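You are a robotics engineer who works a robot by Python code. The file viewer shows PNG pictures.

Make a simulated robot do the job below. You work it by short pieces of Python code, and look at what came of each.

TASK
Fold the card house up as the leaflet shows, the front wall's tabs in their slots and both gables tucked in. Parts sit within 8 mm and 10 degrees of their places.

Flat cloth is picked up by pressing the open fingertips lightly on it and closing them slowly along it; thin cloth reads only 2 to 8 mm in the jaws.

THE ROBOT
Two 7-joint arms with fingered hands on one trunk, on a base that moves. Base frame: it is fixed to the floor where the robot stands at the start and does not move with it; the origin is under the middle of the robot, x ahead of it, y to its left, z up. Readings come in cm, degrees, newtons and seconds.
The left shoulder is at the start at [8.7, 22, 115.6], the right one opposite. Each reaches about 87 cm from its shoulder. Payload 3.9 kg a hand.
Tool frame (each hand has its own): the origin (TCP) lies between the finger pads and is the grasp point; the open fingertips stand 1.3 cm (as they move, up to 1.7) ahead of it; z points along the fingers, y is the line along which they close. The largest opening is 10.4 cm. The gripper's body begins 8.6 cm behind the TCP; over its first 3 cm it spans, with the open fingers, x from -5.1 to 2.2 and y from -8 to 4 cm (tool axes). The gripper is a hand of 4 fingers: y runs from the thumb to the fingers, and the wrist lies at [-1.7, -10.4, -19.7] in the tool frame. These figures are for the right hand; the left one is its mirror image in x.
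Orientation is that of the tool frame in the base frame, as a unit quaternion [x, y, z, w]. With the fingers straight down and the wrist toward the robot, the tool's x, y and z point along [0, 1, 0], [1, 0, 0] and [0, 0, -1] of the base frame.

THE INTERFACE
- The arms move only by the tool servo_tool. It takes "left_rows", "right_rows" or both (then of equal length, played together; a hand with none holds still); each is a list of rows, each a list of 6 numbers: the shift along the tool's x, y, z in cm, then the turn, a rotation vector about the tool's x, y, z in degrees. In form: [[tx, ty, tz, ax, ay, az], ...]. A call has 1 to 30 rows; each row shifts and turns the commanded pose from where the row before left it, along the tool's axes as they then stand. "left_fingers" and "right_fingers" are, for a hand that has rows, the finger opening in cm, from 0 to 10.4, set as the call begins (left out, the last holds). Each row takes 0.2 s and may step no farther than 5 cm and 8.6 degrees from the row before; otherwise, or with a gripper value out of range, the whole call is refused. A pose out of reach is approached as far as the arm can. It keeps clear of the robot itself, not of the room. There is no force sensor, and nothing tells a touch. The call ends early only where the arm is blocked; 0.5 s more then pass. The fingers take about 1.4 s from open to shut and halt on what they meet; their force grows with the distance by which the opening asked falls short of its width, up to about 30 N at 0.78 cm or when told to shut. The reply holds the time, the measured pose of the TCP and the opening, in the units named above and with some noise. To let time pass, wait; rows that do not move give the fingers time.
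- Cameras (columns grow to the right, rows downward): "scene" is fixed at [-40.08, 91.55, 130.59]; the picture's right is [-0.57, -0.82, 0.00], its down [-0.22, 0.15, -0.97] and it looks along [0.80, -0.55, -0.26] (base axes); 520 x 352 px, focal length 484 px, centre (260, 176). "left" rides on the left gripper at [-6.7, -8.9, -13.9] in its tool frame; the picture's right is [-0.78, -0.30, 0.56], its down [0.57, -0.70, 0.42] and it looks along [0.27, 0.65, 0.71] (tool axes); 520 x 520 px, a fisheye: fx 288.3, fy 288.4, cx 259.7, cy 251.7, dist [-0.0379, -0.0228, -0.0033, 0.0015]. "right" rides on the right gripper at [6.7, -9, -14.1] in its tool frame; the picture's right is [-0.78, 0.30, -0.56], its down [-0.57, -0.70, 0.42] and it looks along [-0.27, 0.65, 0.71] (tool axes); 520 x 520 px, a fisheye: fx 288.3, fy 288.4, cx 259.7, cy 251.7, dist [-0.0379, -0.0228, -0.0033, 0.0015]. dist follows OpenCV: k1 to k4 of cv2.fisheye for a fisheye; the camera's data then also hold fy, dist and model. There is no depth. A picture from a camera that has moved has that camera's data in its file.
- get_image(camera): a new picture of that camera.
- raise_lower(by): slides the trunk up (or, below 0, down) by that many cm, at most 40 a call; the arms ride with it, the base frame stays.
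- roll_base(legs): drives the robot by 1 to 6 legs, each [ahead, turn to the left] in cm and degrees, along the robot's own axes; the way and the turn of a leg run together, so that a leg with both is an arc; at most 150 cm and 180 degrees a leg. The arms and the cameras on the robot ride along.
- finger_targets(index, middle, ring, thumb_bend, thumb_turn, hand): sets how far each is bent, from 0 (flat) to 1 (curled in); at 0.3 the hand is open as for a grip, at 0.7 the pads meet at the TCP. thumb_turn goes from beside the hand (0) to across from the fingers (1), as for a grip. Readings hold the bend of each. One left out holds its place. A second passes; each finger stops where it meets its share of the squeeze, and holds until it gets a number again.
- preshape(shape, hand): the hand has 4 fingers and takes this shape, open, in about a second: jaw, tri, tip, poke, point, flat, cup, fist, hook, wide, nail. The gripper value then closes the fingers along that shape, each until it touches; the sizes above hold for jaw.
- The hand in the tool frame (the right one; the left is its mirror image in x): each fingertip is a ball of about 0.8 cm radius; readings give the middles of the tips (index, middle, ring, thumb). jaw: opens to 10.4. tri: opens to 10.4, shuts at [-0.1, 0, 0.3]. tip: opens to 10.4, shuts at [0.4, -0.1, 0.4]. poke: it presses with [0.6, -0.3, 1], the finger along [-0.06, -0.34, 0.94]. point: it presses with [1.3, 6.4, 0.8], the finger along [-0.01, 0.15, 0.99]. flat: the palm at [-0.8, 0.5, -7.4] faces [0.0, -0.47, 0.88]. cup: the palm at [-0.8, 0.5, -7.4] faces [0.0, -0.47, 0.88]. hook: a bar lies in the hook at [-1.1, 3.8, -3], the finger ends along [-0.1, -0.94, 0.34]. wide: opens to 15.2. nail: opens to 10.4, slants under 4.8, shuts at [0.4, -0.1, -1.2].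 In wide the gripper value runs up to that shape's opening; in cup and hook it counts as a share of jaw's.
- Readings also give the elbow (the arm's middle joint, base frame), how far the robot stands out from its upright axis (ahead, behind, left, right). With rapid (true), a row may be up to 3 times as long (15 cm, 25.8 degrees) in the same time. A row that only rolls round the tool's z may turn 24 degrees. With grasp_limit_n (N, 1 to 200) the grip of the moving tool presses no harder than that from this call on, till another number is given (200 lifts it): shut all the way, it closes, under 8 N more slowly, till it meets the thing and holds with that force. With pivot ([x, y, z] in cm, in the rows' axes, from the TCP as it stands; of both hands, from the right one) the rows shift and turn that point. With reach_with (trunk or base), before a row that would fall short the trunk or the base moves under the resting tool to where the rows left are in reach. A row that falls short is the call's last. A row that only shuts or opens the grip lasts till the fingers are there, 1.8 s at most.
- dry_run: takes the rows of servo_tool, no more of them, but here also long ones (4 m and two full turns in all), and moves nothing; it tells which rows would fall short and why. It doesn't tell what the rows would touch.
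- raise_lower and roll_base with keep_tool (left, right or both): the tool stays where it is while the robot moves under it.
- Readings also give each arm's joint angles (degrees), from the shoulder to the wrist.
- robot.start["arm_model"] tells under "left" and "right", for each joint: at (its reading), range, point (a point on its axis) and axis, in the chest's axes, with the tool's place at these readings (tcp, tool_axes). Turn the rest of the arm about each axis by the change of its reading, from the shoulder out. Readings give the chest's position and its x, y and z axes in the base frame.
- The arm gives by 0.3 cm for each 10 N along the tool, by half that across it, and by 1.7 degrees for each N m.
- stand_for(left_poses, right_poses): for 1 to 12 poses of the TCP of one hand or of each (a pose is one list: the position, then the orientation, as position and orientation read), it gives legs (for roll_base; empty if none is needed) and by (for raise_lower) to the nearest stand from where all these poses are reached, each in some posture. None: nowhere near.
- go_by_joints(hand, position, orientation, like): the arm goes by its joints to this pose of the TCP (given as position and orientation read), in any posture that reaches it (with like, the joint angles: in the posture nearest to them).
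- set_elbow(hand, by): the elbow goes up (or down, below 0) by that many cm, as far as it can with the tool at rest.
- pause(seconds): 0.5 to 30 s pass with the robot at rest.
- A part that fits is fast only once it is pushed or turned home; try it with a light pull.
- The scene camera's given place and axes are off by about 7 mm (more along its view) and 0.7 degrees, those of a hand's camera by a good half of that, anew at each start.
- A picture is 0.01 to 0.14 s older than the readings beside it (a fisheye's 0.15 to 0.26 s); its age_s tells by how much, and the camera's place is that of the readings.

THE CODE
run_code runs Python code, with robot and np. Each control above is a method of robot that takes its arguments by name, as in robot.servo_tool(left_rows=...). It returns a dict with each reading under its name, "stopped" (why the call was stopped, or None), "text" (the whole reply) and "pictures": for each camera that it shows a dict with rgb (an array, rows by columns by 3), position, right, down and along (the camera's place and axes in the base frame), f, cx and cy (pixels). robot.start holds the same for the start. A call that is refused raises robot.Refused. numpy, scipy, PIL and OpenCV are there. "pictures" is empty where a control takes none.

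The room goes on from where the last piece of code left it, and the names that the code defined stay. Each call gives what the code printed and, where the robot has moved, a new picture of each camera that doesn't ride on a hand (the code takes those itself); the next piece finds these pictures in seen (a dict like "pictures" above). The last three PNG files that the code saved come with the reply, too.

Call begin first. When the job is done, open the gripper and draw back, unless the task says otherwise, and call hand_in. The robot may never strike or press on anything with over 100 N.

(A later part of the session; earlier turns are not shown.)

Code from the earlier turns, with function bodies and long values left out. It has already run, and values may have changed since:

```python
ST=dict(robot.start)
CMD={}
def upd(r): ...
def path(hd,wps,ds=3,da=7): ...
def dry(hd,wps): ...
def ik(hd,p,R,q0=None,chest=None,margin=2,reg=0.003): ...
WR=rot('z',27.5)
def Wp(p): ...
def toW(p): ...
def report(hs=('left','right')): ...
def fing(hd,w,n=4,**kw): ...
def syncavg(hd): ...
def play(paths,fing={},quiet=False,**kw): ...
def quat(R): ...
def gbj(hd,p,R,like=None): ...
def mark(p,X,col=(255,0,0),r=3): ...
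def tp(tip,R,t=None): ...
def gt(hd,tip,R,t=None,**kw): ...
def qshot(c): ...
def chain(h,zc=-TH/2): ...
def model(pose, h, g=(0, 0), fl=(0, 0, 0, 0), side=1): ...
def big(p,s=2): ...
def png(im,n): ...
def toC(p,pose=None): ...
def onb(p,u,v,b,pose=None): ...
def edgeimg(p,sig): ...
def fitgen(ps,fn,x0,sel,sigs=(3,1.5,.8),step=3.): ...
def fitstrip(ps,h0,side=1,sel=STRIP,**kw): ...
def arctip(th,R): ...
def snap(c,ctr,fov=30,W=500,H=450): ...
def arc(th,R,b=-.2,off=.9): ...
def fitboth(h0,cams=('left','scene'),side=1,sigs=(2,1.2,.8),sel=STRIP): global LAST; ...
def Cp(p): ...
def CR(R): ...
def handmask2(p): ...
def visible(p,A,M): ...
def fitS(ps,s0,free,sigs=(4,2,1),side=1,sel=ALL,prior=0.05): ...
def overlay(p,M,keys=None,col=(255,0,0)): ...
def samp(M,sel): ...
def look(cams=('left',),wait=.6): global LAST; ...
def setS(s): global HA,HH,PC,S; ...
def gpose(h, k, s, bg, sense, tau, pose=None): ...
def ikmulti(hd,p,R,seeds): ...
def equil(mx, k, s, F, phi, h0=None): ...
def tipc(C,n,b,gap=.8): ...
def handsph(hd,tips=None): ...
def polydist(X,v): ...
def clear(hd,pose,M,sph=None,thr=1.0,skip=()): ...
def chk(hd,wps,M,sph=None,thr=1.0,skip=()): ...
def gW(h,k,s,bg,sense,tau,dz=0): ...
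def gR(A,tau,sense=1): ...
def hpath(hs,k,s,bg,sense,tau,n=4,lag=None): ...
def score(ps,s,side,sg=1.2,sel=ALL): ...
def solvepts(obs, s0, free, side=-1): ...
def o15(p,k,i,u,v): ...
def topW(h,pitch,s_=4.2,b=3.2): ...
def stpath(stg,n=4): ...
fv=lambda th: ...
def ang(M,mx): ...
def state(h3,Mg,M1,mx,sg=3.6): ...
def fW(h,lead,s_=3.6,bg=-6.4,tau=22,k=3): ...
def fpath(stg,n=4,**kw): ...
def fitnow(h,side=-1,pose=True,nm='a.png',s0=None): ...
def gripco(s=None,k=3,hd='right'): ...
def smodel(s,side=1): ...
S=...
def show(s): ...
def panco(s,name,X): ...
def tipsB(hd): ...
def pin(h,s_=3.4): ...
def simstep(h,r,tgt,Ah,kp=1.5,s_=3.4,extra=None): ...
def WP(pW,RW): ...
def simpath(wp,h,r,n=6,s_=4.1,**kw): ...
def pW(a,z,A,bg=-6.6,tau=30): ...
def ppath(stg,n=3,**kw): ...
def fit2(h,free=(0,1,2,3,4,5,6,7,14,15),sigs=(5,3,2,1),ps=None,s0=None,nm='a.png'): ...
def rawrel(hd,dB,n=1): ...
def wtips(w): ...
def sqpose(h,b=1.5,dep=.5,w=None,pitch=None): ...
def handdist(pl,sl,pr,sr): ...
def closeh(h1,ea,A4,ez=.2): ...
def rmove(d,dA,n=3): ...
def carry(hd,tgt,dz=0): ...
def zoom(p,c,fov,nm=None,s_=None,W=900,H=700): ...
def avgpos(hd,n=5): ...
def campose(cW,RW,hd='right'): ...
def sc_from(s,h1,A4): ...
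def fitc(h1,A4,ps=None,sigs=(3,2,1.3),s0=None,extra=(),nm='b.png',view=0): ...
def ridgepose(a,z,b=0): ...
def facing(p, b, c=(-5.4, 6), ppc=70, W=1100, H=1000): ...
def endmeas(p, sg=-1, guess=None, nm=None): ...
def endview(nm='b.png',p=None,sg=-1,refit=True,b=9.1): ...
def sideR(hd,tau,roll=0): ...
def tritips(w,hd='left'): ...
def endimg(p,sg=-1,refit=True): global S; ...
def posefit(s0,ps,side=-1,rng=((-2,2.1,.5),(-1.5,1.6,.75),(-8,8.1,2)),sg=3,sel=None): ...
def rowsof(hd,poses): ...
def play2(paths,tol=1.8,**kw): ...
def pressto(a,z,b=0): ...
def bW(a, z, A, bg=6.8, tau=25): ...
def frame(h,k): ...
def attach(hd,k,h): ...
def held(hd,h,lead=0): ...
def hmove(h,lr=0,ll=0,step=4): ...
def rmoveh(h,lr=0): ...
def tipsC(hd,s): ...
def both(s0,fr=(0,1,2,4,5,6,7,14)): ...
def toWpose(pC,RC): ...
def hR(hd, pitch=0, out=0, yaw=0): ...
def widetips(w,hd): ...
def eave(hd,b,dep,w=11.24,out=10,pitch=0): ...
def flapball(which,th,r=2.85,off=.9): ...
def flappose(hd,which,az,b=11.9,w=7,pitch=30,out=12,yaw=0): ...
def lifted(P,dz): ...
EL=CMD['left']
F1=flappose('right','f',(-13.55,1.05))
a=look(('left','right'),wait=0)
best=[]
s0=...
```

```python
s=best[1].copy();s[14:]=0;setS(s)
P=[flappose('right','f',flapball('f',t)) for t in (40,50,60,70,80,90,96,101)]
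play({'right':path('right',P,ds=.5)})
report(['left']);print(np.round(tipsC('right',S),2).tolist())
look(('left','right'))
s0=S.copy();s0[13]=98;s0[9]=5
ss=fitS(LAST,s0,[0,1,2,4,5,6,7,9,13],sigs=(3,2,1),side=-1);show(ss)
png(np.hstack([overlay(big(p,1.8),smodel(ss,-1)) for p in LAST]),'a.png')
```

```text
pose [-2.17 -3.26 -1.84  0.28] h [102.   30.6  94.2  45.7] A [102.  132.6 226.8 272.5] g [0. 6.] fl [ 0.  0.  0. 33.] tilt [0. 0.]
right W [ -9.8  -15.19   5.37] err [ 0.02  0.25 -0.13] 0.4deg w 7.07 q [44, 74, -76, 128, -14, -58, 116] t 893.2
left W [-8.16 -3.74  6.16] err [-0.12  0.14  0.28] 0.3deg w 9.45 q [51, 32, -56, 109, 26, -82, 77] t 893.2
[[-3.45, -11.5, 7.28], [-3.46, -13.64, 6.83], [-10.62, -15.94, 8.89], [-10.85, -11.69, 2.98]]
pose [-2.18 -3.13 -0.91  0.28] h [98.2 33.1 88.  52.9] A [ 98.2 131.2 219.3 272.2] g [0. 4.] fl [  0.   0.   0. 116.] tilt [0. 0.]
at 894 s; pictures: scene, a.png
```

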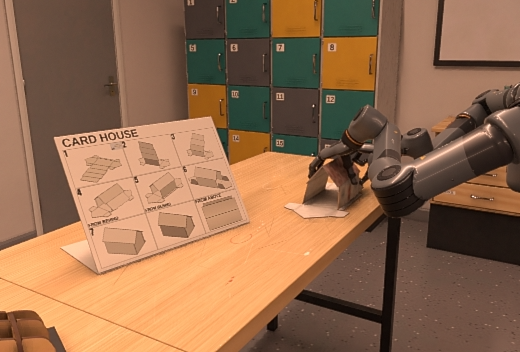

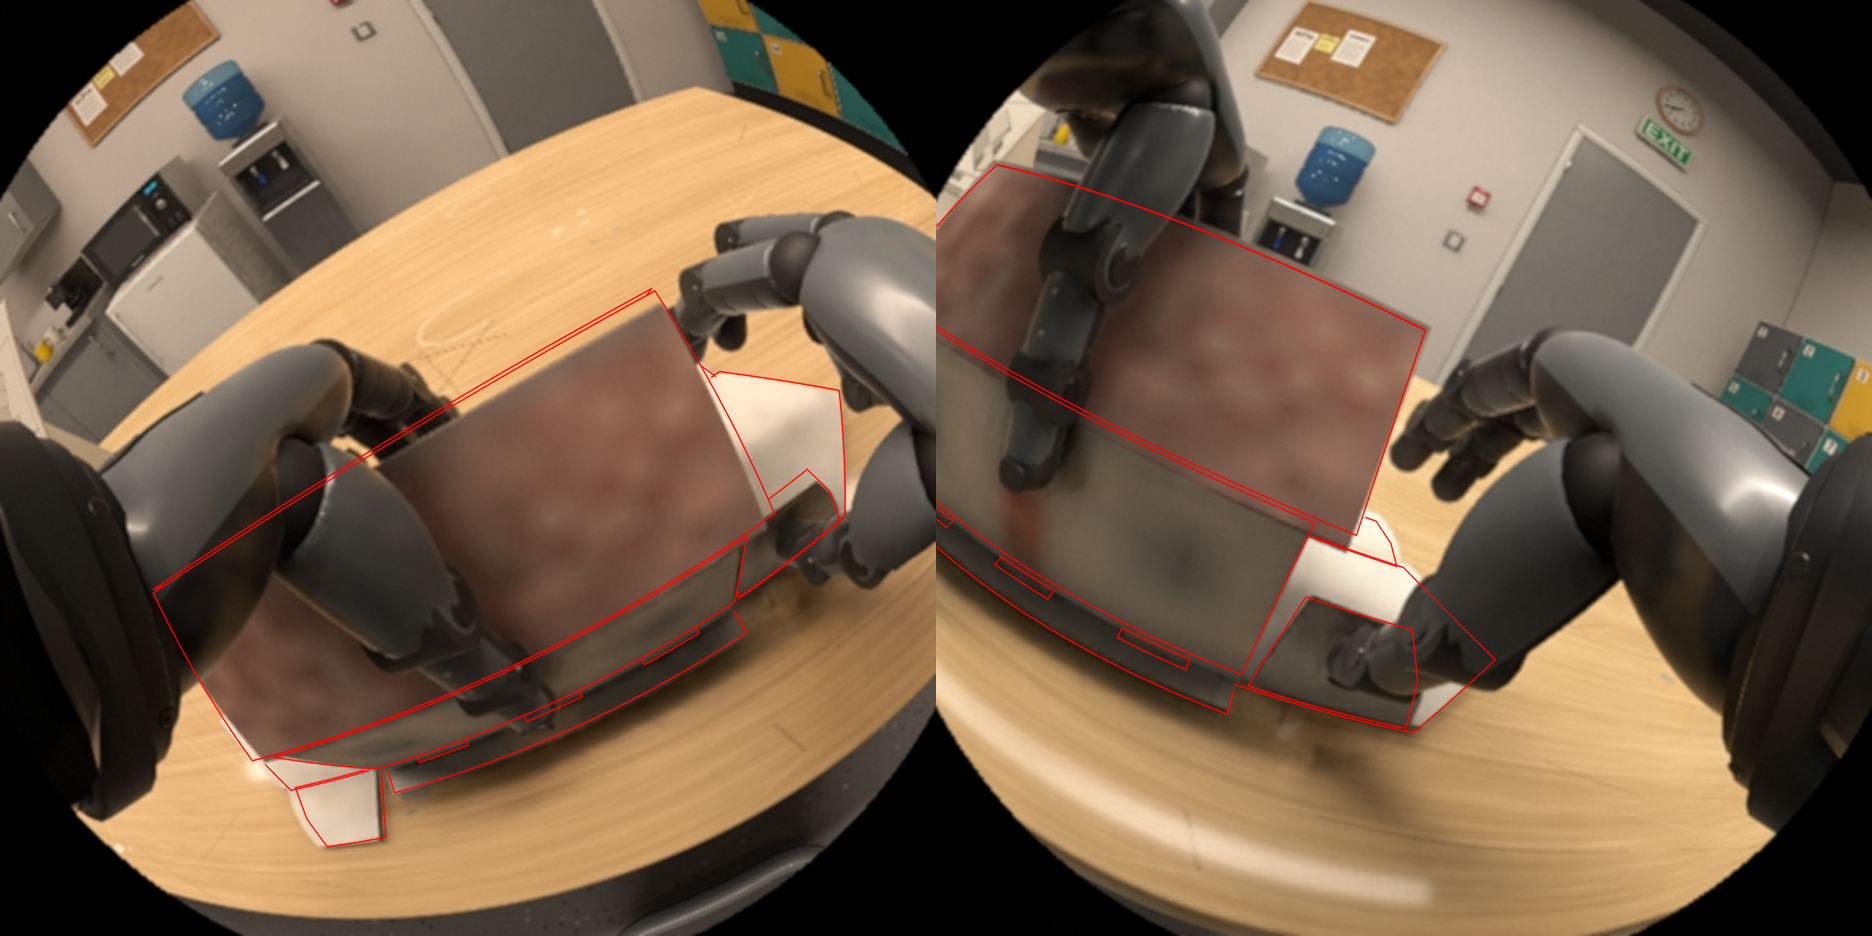

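```python
P=[flappose('right','f',flapball('f',t)) for t in (90,75,60,48)]+[flappose('right','f',(-15.5,2.5))]
play({'right':path('right',P,ds=.7)})
look(('left','right'))
s0=S.copy();s0[13]=70;s0[9]=3
ss=fitS(LAST,s0,[0,1,2,4,5,6,7,9,13],sigs=(3,2,1),side=-1);show(ss)
png(np.hstack([overlay(big(p,1.8),smodel(ss,-1)) for p in LAST]),'a.png')
for w in (10.3,11,11.7,12.6): fing('left',w,3)
report()
look(('left','right'))
s0=ss.copy();s0[4:8]=np.cumsum(closeh(95,-10.8,272,0))
s4=fitS(LAST,s0,[0,1,2,4,5,6,7,9,13],sigs=(4,3,2,1),side=-1);show(s4)
png(np.hstack([overlay(big(p,1.8),smodel(s4,-1)) for p in LAST]),'b.png')
```

```text
right W [-14.31 -15.14   4.78] err [ 0.1   0.15 -0.08] 0.4deg w 6.93 q [40, 78, -78, 134, -20, -62, 118] t 896.2
pose [-2.22 -3.15 -0.77  0.28] h [97.7 35.3 88.8 52.4] A [ 97.7 133.1 221.9 274.3] g [0. 5.] fl [ 0.  0.  0. 67.] tilt [0. 0.]
left W [-8.1  -3.84  5.99] err [-0.06  0.05  0.11] 0.5deg w 12.66 q [50, 32, -56, 109, 26, -82, 77] t 902.0
right W [-14.28 -15.13   4.79] err [ 0.13  0.17 -0.07] 0.4deg w 6.93 q [40, 78, -78, 134, -20, -62, 118] t 902.0
pose [-1.85 -3.11 -0.2   0.28] h [98.8 33.6 92.8 46.4] A [ 98.8 132.4 225.2 271.6] g [0. 4.] fl [ 0.  0.  0. 68.] tilt [0. 0.]
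at 903 s; pictures: scene, a.png, b.png
```

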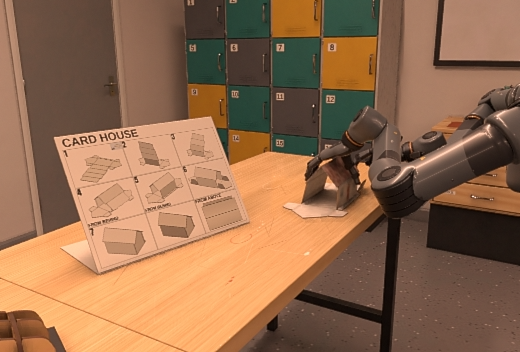

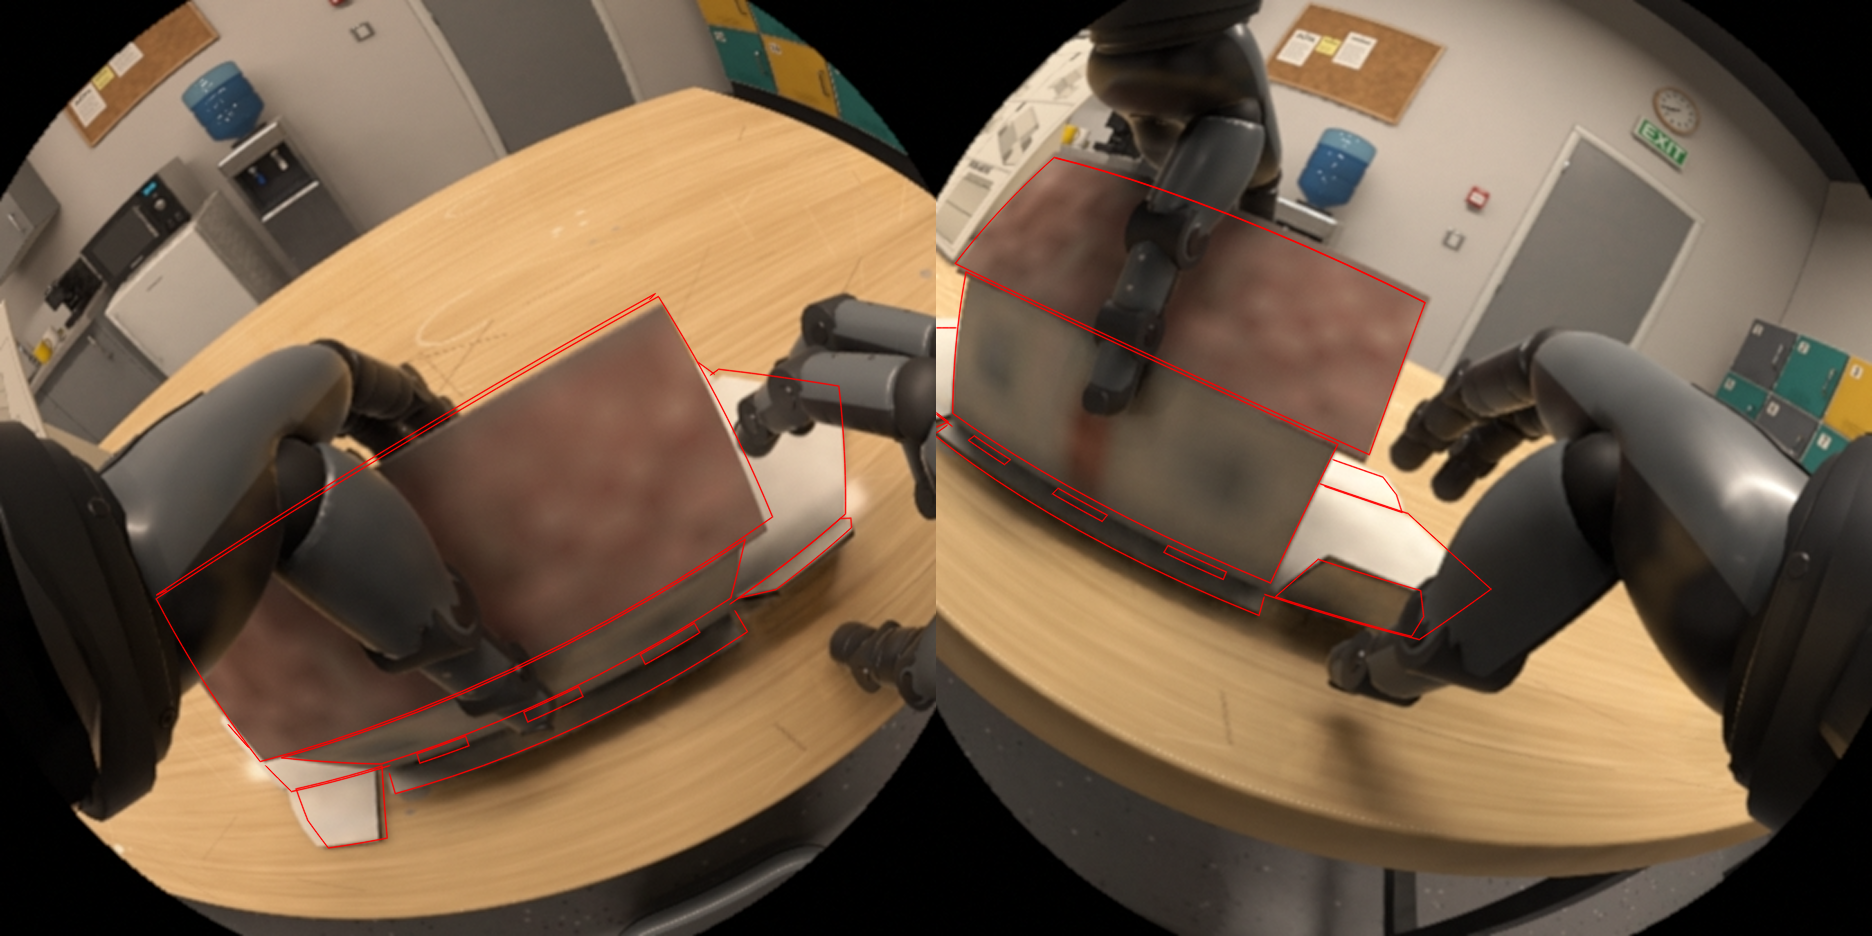

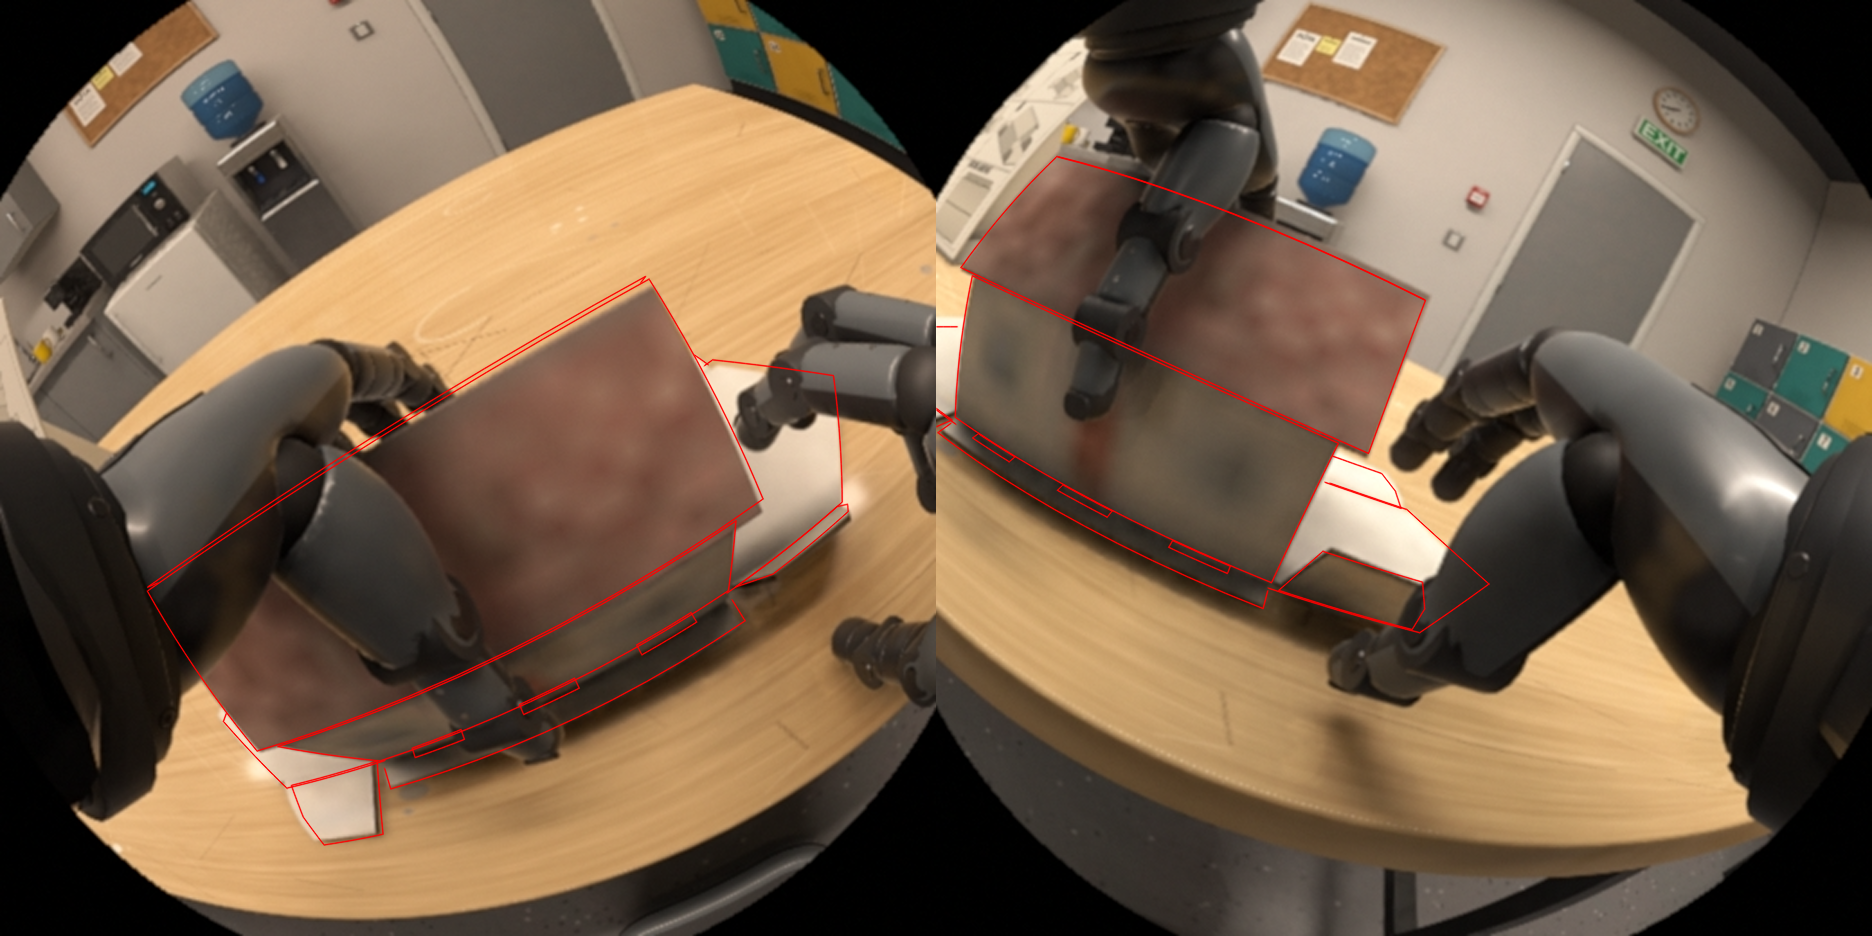

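```python
fing('left',11.2,3);fing('left',9.3,6,grasp_limit_n=8);report(['left'])
look(('left','right'))
s0=s4.copy();s0[:3]=[-2.2,-3.2,-1.3];s0[4:8]=np.cumsum([101,31,94,46])
ss=fitS(LAST,s0,[0,1,2,4,5,6,7,9,13],sigs=(3,2,1),side=-1);show(ss)
png(np.hstack([overlay(big(p,1.8),smodel(ss,-1)) for p in LAST]),'a.png')
setS(ss)
B0=flappose('right','b',(5.9,1.2),b=12.0,pitch=25)
hov=(B0[0]+[0,0,6],B0[1])
p,R=CMD['right']
wps=[(p+WR@[0,-3,6],R),(Wp([-6,-20,13]),WR@hR('right',0,15)),hov,B0]
chk('right',wps,smodel(S,-1));dry('right',wps)
sl=handsph('left');sr=handsph('right')
print(min(handdist(CMD['left'],sl,ps,sr) for ps in path('right',wps)))
q=ST['right_joint angles']
for ps in path('right',wps+[flappose('right','b',flapball('b',100),pitch=25)],ds=5,da=15):
    q,e=ik('right',*ps,q);print(q.round(),round(e,2))
```

```text
left W [-8.13 -3.83  6.04] err [-0.09  0.05  0.16] 0.5deg w 9.22 q [50, 32, -56, 109, 26, -82, 77] t 906.3
pose [-1.82 -3.14 -0.41  0.28] h [101.1  28.9  92.6  51.3] A [101.1 130.  222.7 273.9] g [0. 5.] fl [ 0.  0.  0. 68.] tilt [0. 0.]
pose [-1.82 -3.14 -0.41  0.28] h [101.1  28.9  92.6  51.3] A [101.1 130.  222.7 273.9] g [0. 5.] fl [ 0.  0.  0. 68.] tilt [0. 0.]
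clear {'indextip-table': 0.7, 'middletip-table': 0.3} ikerr 0.0 [ 74.  49. -73.  75.  89. -66.  41.]
every row is in reach
right fingertips at the last pose, as now bent (base frame): [[78.2, -8.2, 86.4], [79.2, -10.2, 85.9], [79.0, -14.1, 92.7], [72.1, -13.4, 89.8]]
(np.float64(5.8), 'cam', 'cam')
[ 41.  85. -76. 139. -16. -60. 118.] 0.0
[ 43.  92. -74. 142. -11. -57. 118.] 0.0
[ 52.  92. -72. 138.  13. -48. 105.] 0.0
[ 62.  90. -72. 131.  41. -45.  87.] 0.0
[ 68.  84. -70. 120.  67. -49.  67.] 0.0
[ 74.  69. -70. 102.  82. -60.  54.] 0.0
[ 78.  52. -70.  77.  92. -72.  41.] 0.0
[ 76.  51. -72.  76.  90. -69.  41.] 0.0
[ 74.  49. -73.  75.  89. -67.  41.] 0.0
[ 73.  55. -72.  86.  88. -67.  46.] 0.0
[ 72.  60. -72.  95.  88. -67.  50.] 0.0
at 907 s; pictures: scene, a.png
```

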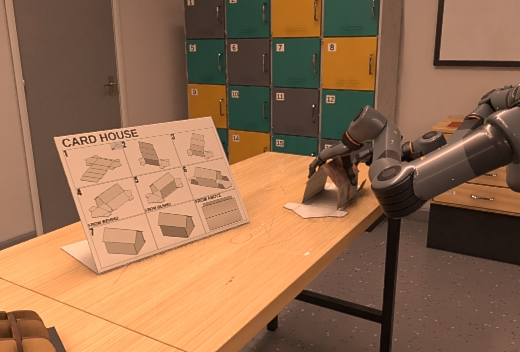

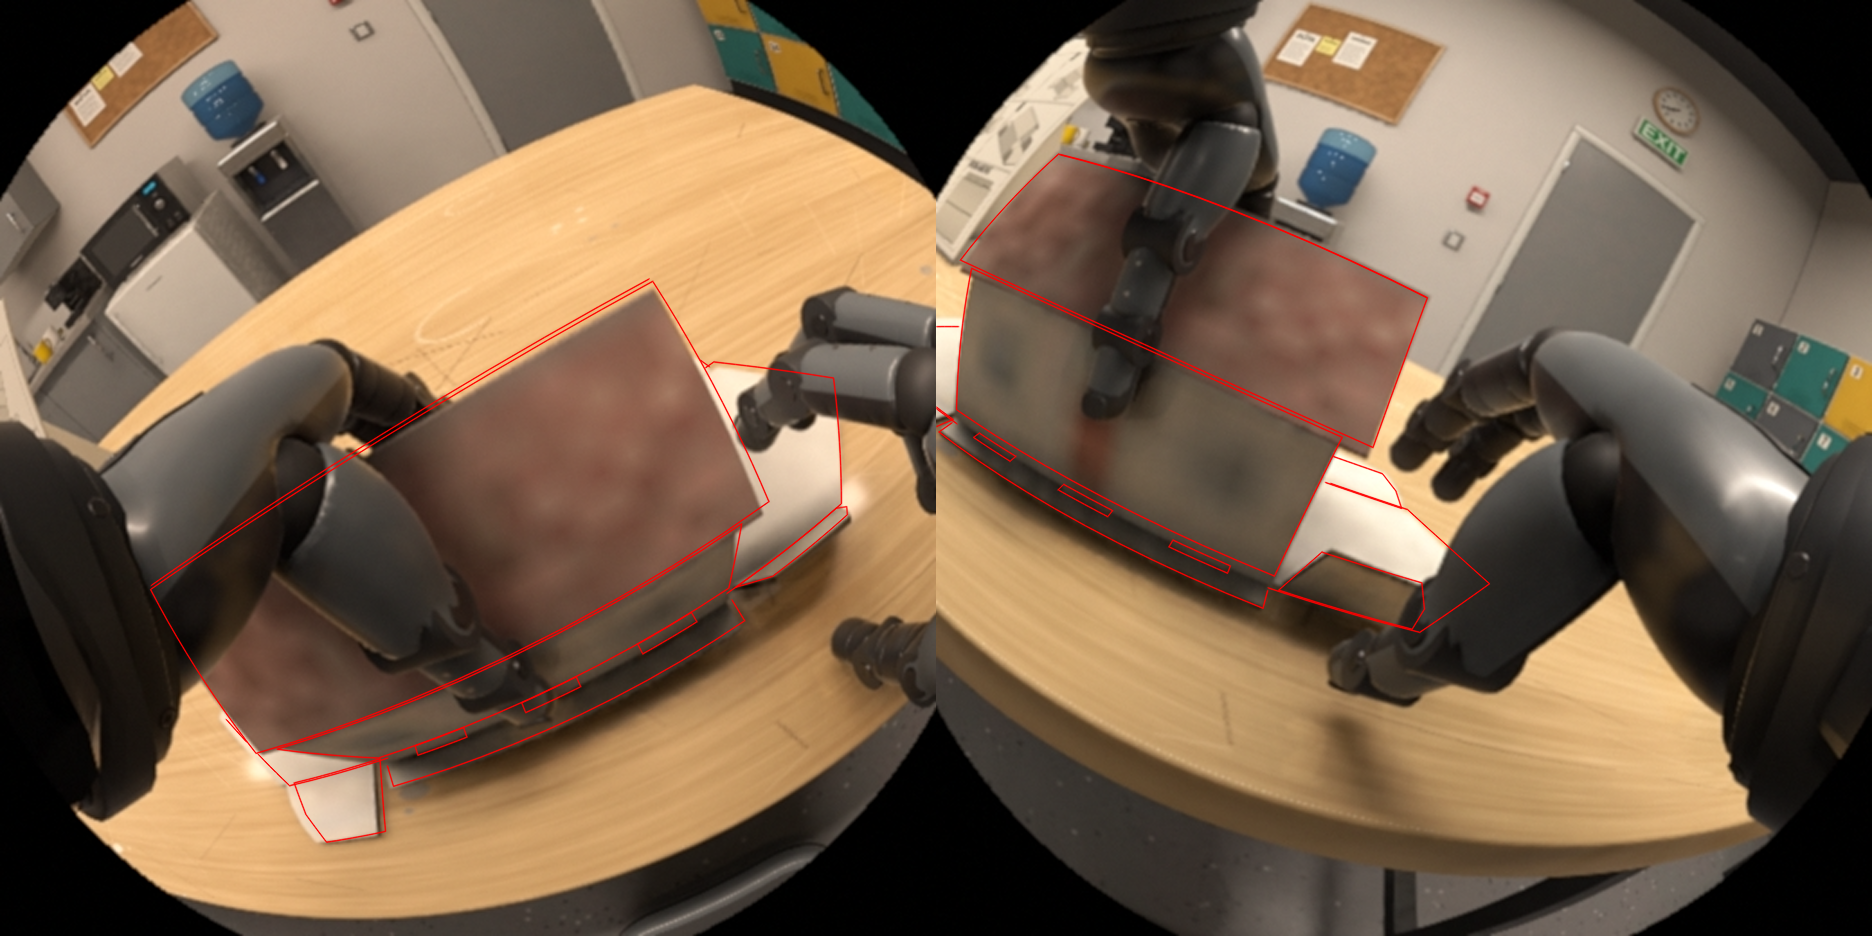

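```python
fing('left',8.7,5,grasp_limit_n=6);report(['left']);print(np.round(tipsC('left',S),2).tolist())
play({'right':path('right',wps)},grasp_limit_n=30) if False else play({'right':path('right',wps)})
play({'left':path('left',[lifted(EL,2.5)],ds=.5)})
print(np.round(tipsC('right',S),2).tolist())
look(('left','right'))
s0=S.copy();s0[3]+=2.3
s2=fitS(LAST,s0,[0,1,2,3,9,14,15],sigs=(4,3,2,1),side=-1);show(s2)
png(np.hstack([overlay(big(p,1.8),smodel(s2,-1)) for p in LAST]),'a.png')
M2=smodel(s2,1);print(np.round([toW(p) for p in M2['flapRb']],2).tolist())
```

```text
left W [-8.09 -3.76  6.17] err [-0.05  0.12  0.29] 0.5deg w 9.99 q [50, 32, -56, 109, 26, -82, 77] t 908.1
[[-0.55, -2.0, 6.28], [-0.65, 0.23, 5.82], [-0.46, 2.66, 5.77], [-12.28, -0.58, 5.88]]
right W [  0.33 -15.27   3.28] err [ 0.    0.31 -0.04] 0.2deg w 6.93 q [77, 50, -77, 75, 92, -64, 41] t 911.4
left W [-8.05 -3.63  8.54] err [-0.01  0.25  0.16] 0.4deg w 9.72 q [52, 33, -55, 110, 29, -84, 76] t 912.9
[[5.96, -10.65, 1.4], [5.98, -12.79, 0.95], [3.92, -16.12, 7.7], [-1.78, -12.45, 4.83]]
pose [-1.91 -3.17  0.13  2.63] h [101.1  28.9  92.6  51.3] A [101.1 130.  222.7 273.9] g [0. 2.] fl [ 0.  0.  0. 68.] tilt [1.7 1.2]
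[[-2.0, -12.16, 2.46], [1.83, -13.06, 2.36], [1.84, -16.86, 2.41], [0.02, -17.76, 2.47], [-1.98, -18.06, 2.54]]
at 913 s; pictures: scene, a.png
```

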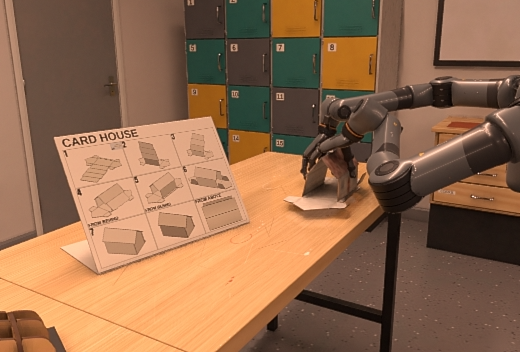

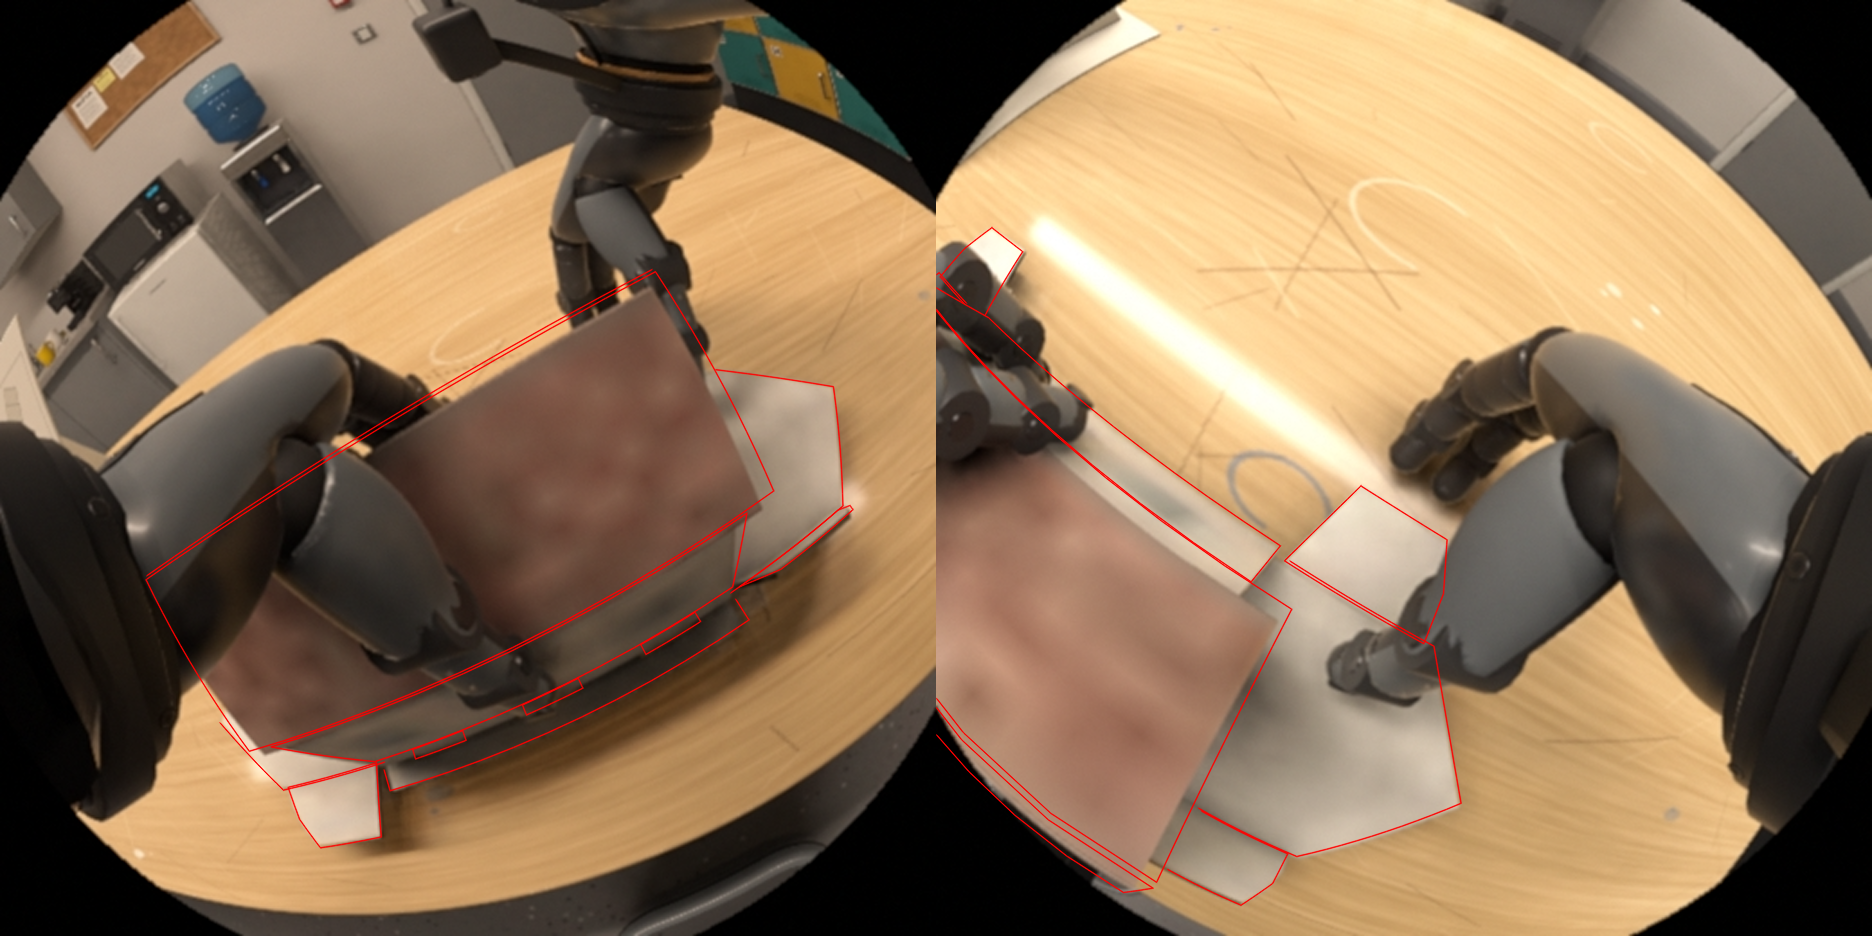

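```python
kw=dict(b=12.25,pitch=25)
play({'right':path('right',[flappose('right','b',(4.3,1.15),**kw),flappose('right','b',(3.15,1.15),**kw)],ds=.5)})
report(['left'])
play({'left':path('left',[lifted(EL,.1)],ds=.5)})
report(['right']);print(np.round(tipsC('right',S),2).tolist())
look(('left','right'))
s0=S.copy();s0[12]=30;s0[9]=8
s2=fitS(LAST,s0,[0,1,2,4,5,6,7,9,12,14,15],sigs=(4,3,2,1),side=-1);show(s2)
png(np.hstack([overlay(big(p,1.8),smodel(s2,-1)) for p in LAST]),'a.png')
```

```text
right W [ -2.37 -15.6    3.19] err [ 0.05  0.2  -0.08] 0.3deg w 7.1 q [75, 55, -77, 85, 90, -63, 46] t 915.3
left W [-8.11 -3.65  8.54] err [-0.07  0.23  0.16] 0.6deg w 9.9 q [52, 33, -55, 110, 29, -84, 76] t 915.3
left W [-8.23 -3.82  6.24] err [-0.2   0.06  0.26] 0.7deg w 9.66 q [50, 33, -56, 110, 26, -82, 77] t 916.8
right W [ -2.3  -15.6    3.19] err [ 0.12  0.2  -0.08] 0.3deg w 7.17 q [75, 55, -77, 85, 90, -63, 46] t 916.8
[[3.2, -10.87, 1.29], [3.31, -13.09, 0.86], [1.13, -16.44, 7.65], [-4.55, -12.77, 4.76]]
pose [-2.   -3.21 -1.04  0.28] h [105.4  26.5  97.6  43.9] A [105.4 131.9 229.4 273.3] g [0. 3.] fl [ 0.  0. 35. 68.] tilt [1.4 0.8]
at 917 s; pictures: scene, a.png
```

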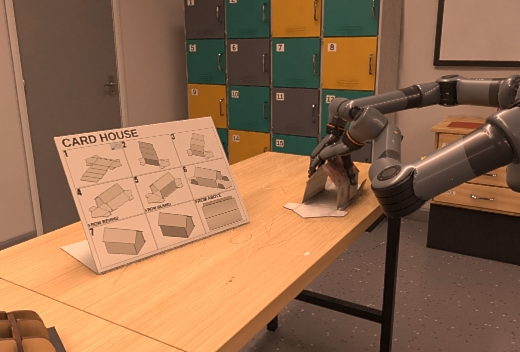

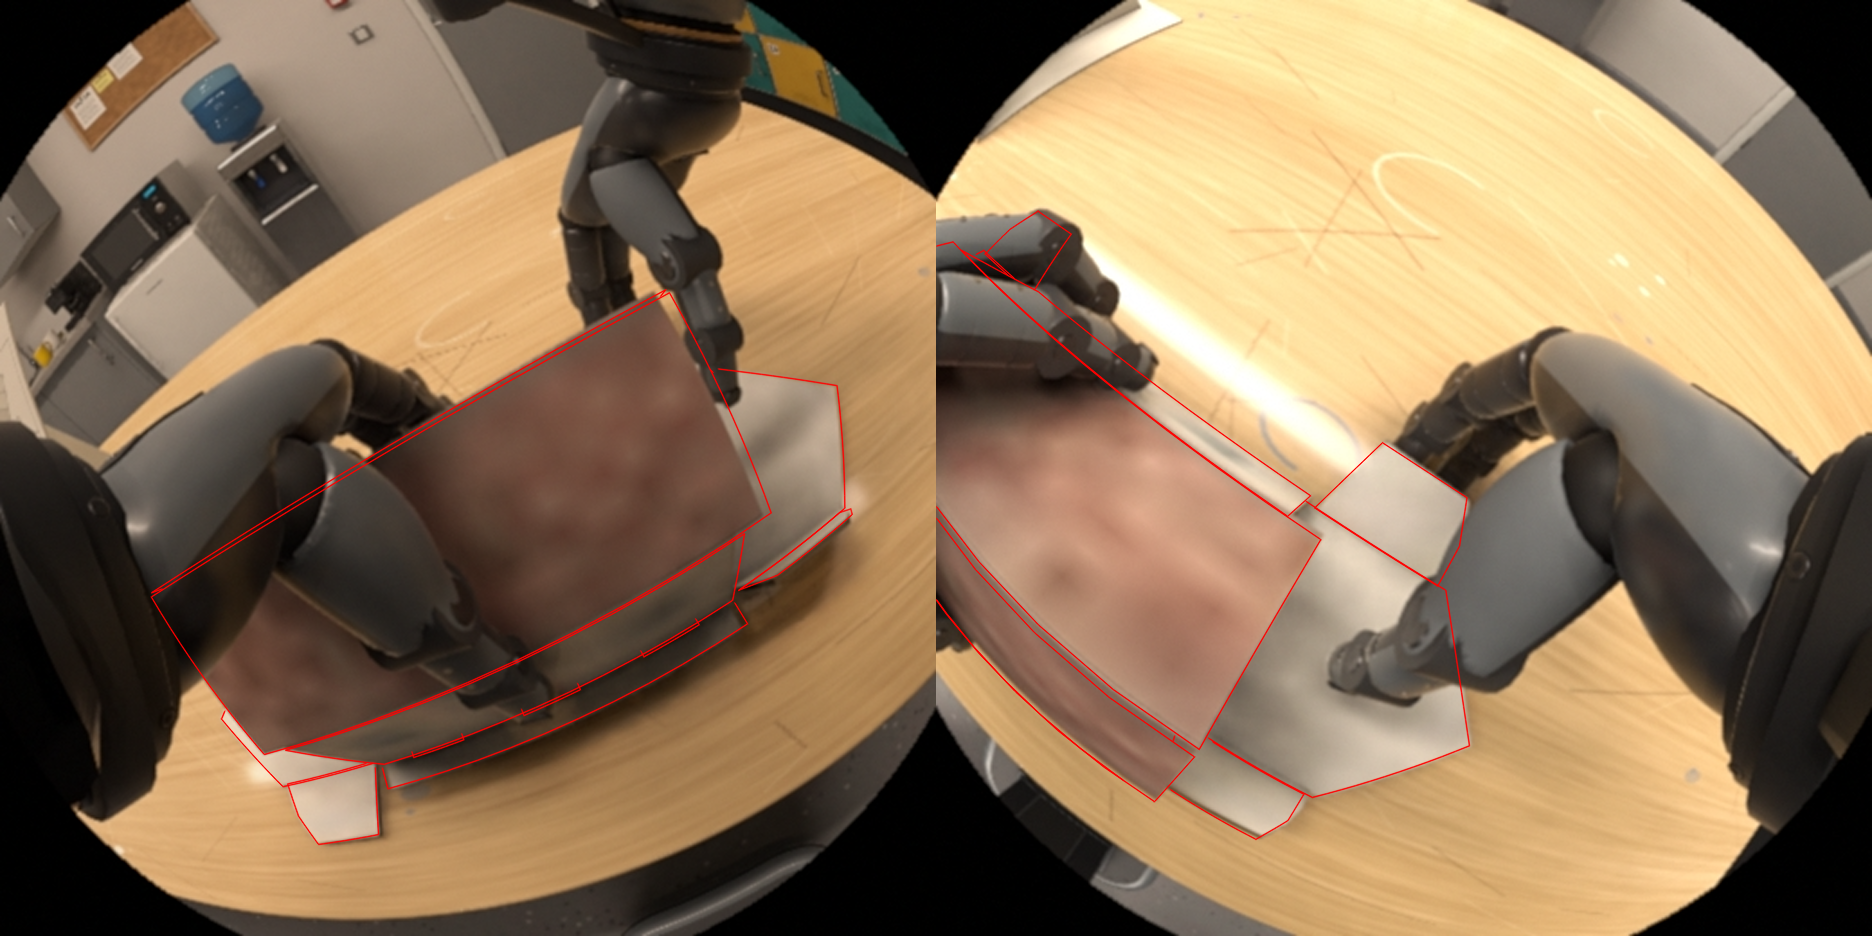

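```python
s2[14:]=0;setS(s2)
P=[flappose('right','b',flapball('b',t,r=2.75,off=.95),**kw) for t in (40,50,60,70,80,90,96,101)]
play({'right':path('right',P,ds=.5)})
report(['left']);print(np.round(tipsC('right',S),2).tolist())
look(('left','right'))
s0=S.copy();s0[12]=100;s0[9]=5
ss=fitS(LAST,s0,[0,1,2,9,12,14,15],sigs=(3,2,1),side=-1);show(ss)
a=overlay(big(LAST[1],1.8),smodel(ss,-1))
P=[flappose('right','b',flapball('b',t,r=2.75,off=.95),**kw) for t in (90,75,60,48)]+[flappose('right','b',(5,2.8),**kw)]
play({'right':path('right',P,ds=.7)})
look(('left','right'))
s0=ss.copy();s0[12]=68
ss=fitS(LAST,s0,[0,1,2,4,5,6,7,9,12,13,14,15],sigs=(3,2,1),side=-1);show(ss)
png(np.hstack([a,overlay(big(LAST[1],1.8),smodel(ss,-1))]),'a.png')
```

```text
pose [-2.   -3.21 -1.04  0.28] h [105.4  26.5  97.6  43.9] A [105.4 131.9 229.4 273.3] g [0. 3.] fl [ 0.  0. 35. 68.] tilt [0. 0.]
right W [ -5.49 -15.4    5.08] err [ 0.1   0.41 -0.09] 0.5deg w 7.06 q [77, 62, -78, 96, 91, -64, 51] t 920.6
left W [-8.03 -3.78  6.24] err [0.   0.1  0.26] 0.8deg w 9.41 q [51, 33, -56, 110, 26, -82, 77] t 920.6
[[0.33, -10.7, 3.2], [0.43, -12.86, 2.72], [-1.68, -16.22, 9.52], [-7.4, -12.58, 6.69]]
pose [-1.99 -3.33 -1.41  0.28] h [105.4  26.5  97.6  43.9] A [105.4 131.9 229.4 273.3] g [0. 3.] fl [ 0.  0. 98. 68.] tilt [1.7 0.5]
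right W [ -0.84 -15.58   4.82] err [ 0.06  0.32 -0.1 ] 0.6deg w 7.03 q [78, 53, -77, 80, 93, -66, 43] t 923.9
pose [-1.98 -3.26 -1.29  0.28] h [102.4  31.8  94.7  44.3] A [102.4 134.1 228.9 273.2] g [0. 4.] fl [ 0.  0. 64. 69.] tilt [0.9 0.8]
at 924 s; pictures: scene, a.png
```

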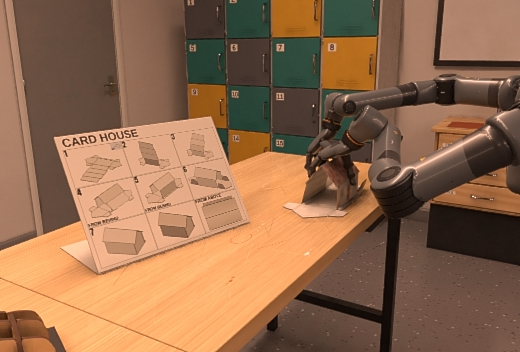

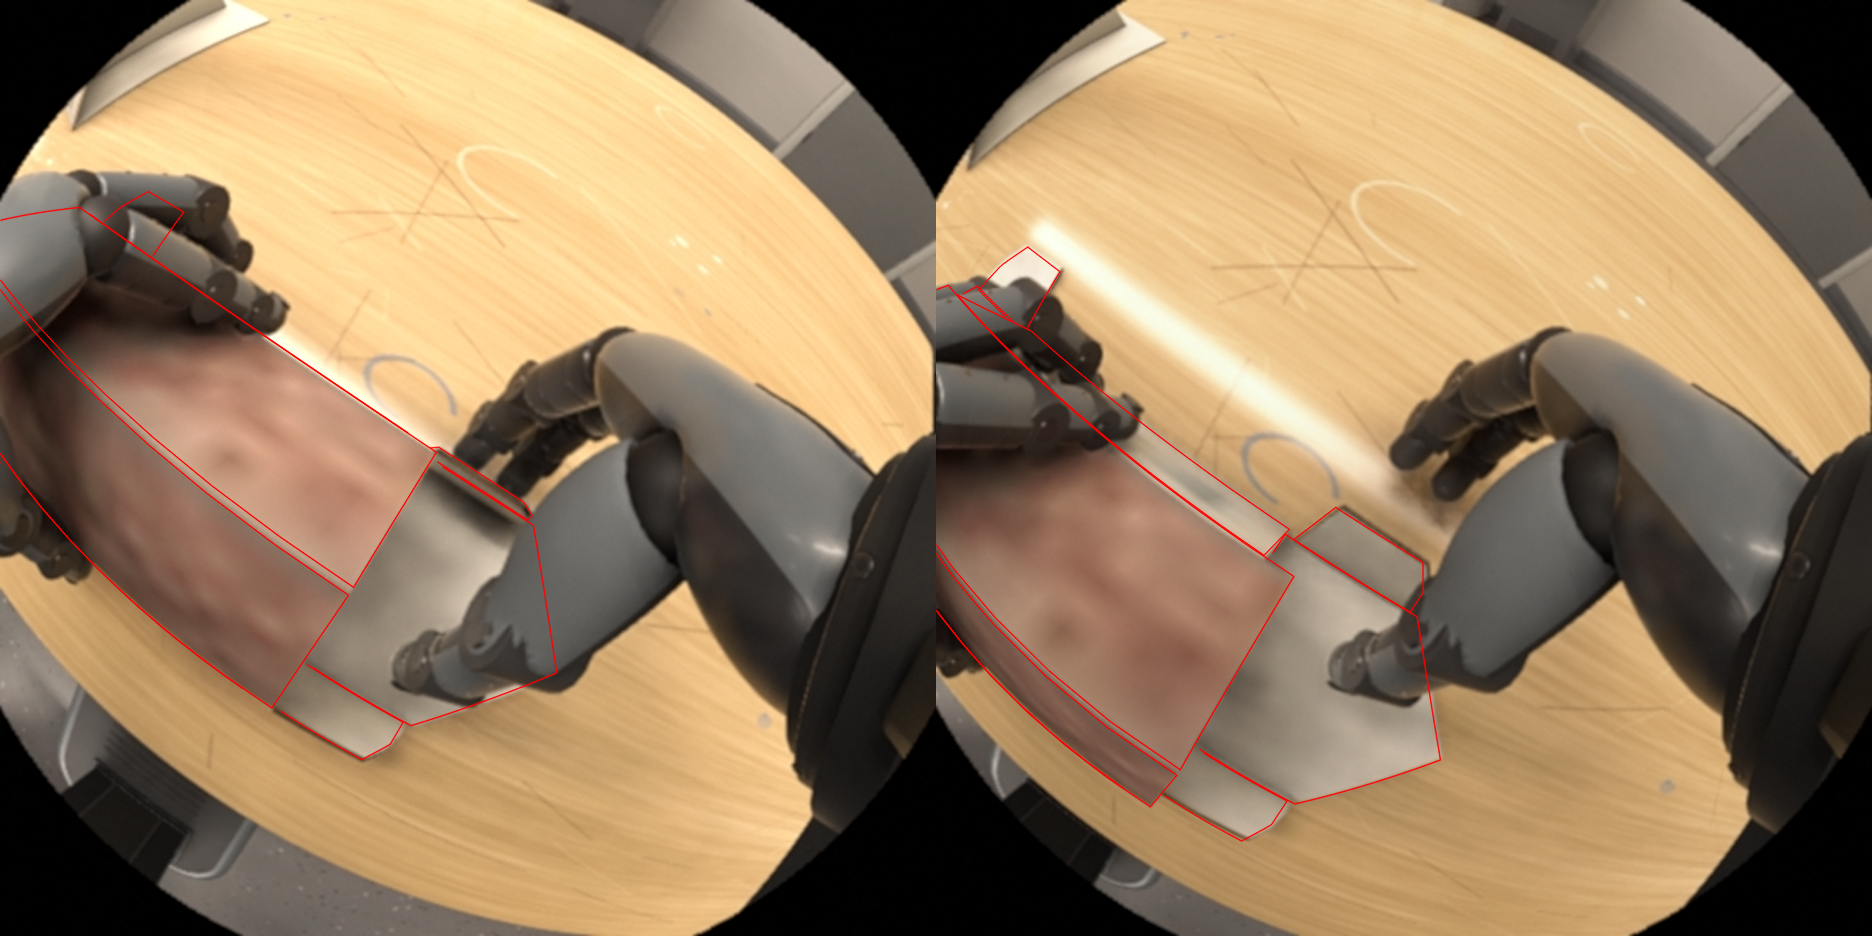

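```python
ss[14:]=0;setS(ss)
p,R=CMD['right']
play({'right':path('right',[(p+WR@[0,-1,7],R),(Wp([-5,-22,16]),WR@hR('right',0,12))])})
for w in (10.5,11.5,13): fing('left',w,3)
play({'left':path('left',[lifted(CMD['left'],10)],ds=2)})
M=smodel(S,-1)
Lf0=flappose('left','f',(-16.6,1.05))
wl=[(Wp([-12,6,17]),CMD['left'][1]),lifted(Lf0,9)]
chk('left',wl,M);dry('left',wl)
```

```text
pose [-1.98 -3.26 -1.29  0.28] h [102.4  31.8  94.7  44.3] A [102.4 134.1 228.9 273.2] g [0. 4.] fl [ 0.  0. 64. 69.] tilt [0. 0.]
right W [ -4.88 -21.91  15.99] err [ 0.12  0.09 -0.01] 0.5deg w 7.03 q [76, 85, -73, 117, 73, -51, 62] t 926.3
left W [-8.05 -3.81 16.03] err [-0.01  0.07  0.05] 0.4deg w 13.27 q [59, 32, -48, 112, 36, -92, 74] t 931.8
clear {} ikerr 0.0 [ 22.  56. -47. 141.  -9. -74.  84.]
every row is in reach
left fingertips at the last pose, as now bent (base frame): [[56.4, 6.0, 101.7], [55.4, 8.2, 101.1], [54.2, 10.5, 101.0], [45.1, 0.4, 94.3]]
at 932 s; pictures: scene
```

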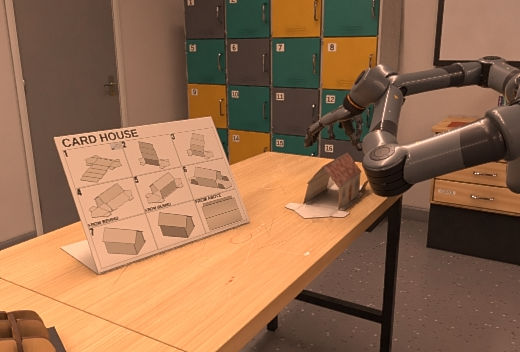

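```python
upd(robot.preshape(shape='tri',hand='left'));fing('left',7,3)
play({'left':path('left',wl)})
upd(robot.preshape(shape='wide',hand='right'));fing('right',13,4)
def eave2(hd,b,z=5.9,w=10.,ac=-5.98,out=10,pitch=2):
    T=widetips(w,hd);R=hR(hd,pitch,out);c=(T[1]*np.array([0,1,1])+T[3]*np.array([0,1,1]))/2
    return toWpose(np.array([ac,b,z])-R@c,R)
ER=eave2('right',.5)
wr=[lifted(ER,10)]
chk('right',wr,M)
sl=handsph('left');sr=handsph('right')
print(min(handdist(CMD['left'],sl,ps,sr) for ps in path('right',wr+[ER])))
play({'right':path('right',wr)})
look(('left','right'))
s2=fitS(LAST,S,[0,1,2,4,5,6,7,14,15],sigs=(4,3,2,1),side=-1);show(s2)
png(np.hstack([overlay(big(p,1.8),smodel(s2,-1)) for p in LAST]),'a.png')
```

```text
left W [-14.62   9.65  12.55] err [0.03 0.2  0.14] 0.3deg w 6.93 q [21, 56, -47, 141, -9, -74, 84] t 936.5
clear {} ikerr 0.0 [ 84.  59. -76. 120.  56. -70.  91.]
(np.float64(5.4), 'palm', 'cam')
right W [-7.82 -2.4  16.09] err [ 0.13  0.27 -0.04] 0.3deg w 13.05 q [84, 59, -77, 119, 56, -69, 91] t 941.4
pose [-2.37 -3.15 -1.79  0.28] h [106.2  22.6 100.   42.9] A [106.2 128.8 228.8 271.8] g [0. 4.] fl [ 0.  0. 64. 69.] tilt [0.7 0.8]
at 942 s; pictures: scene, a.png
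```

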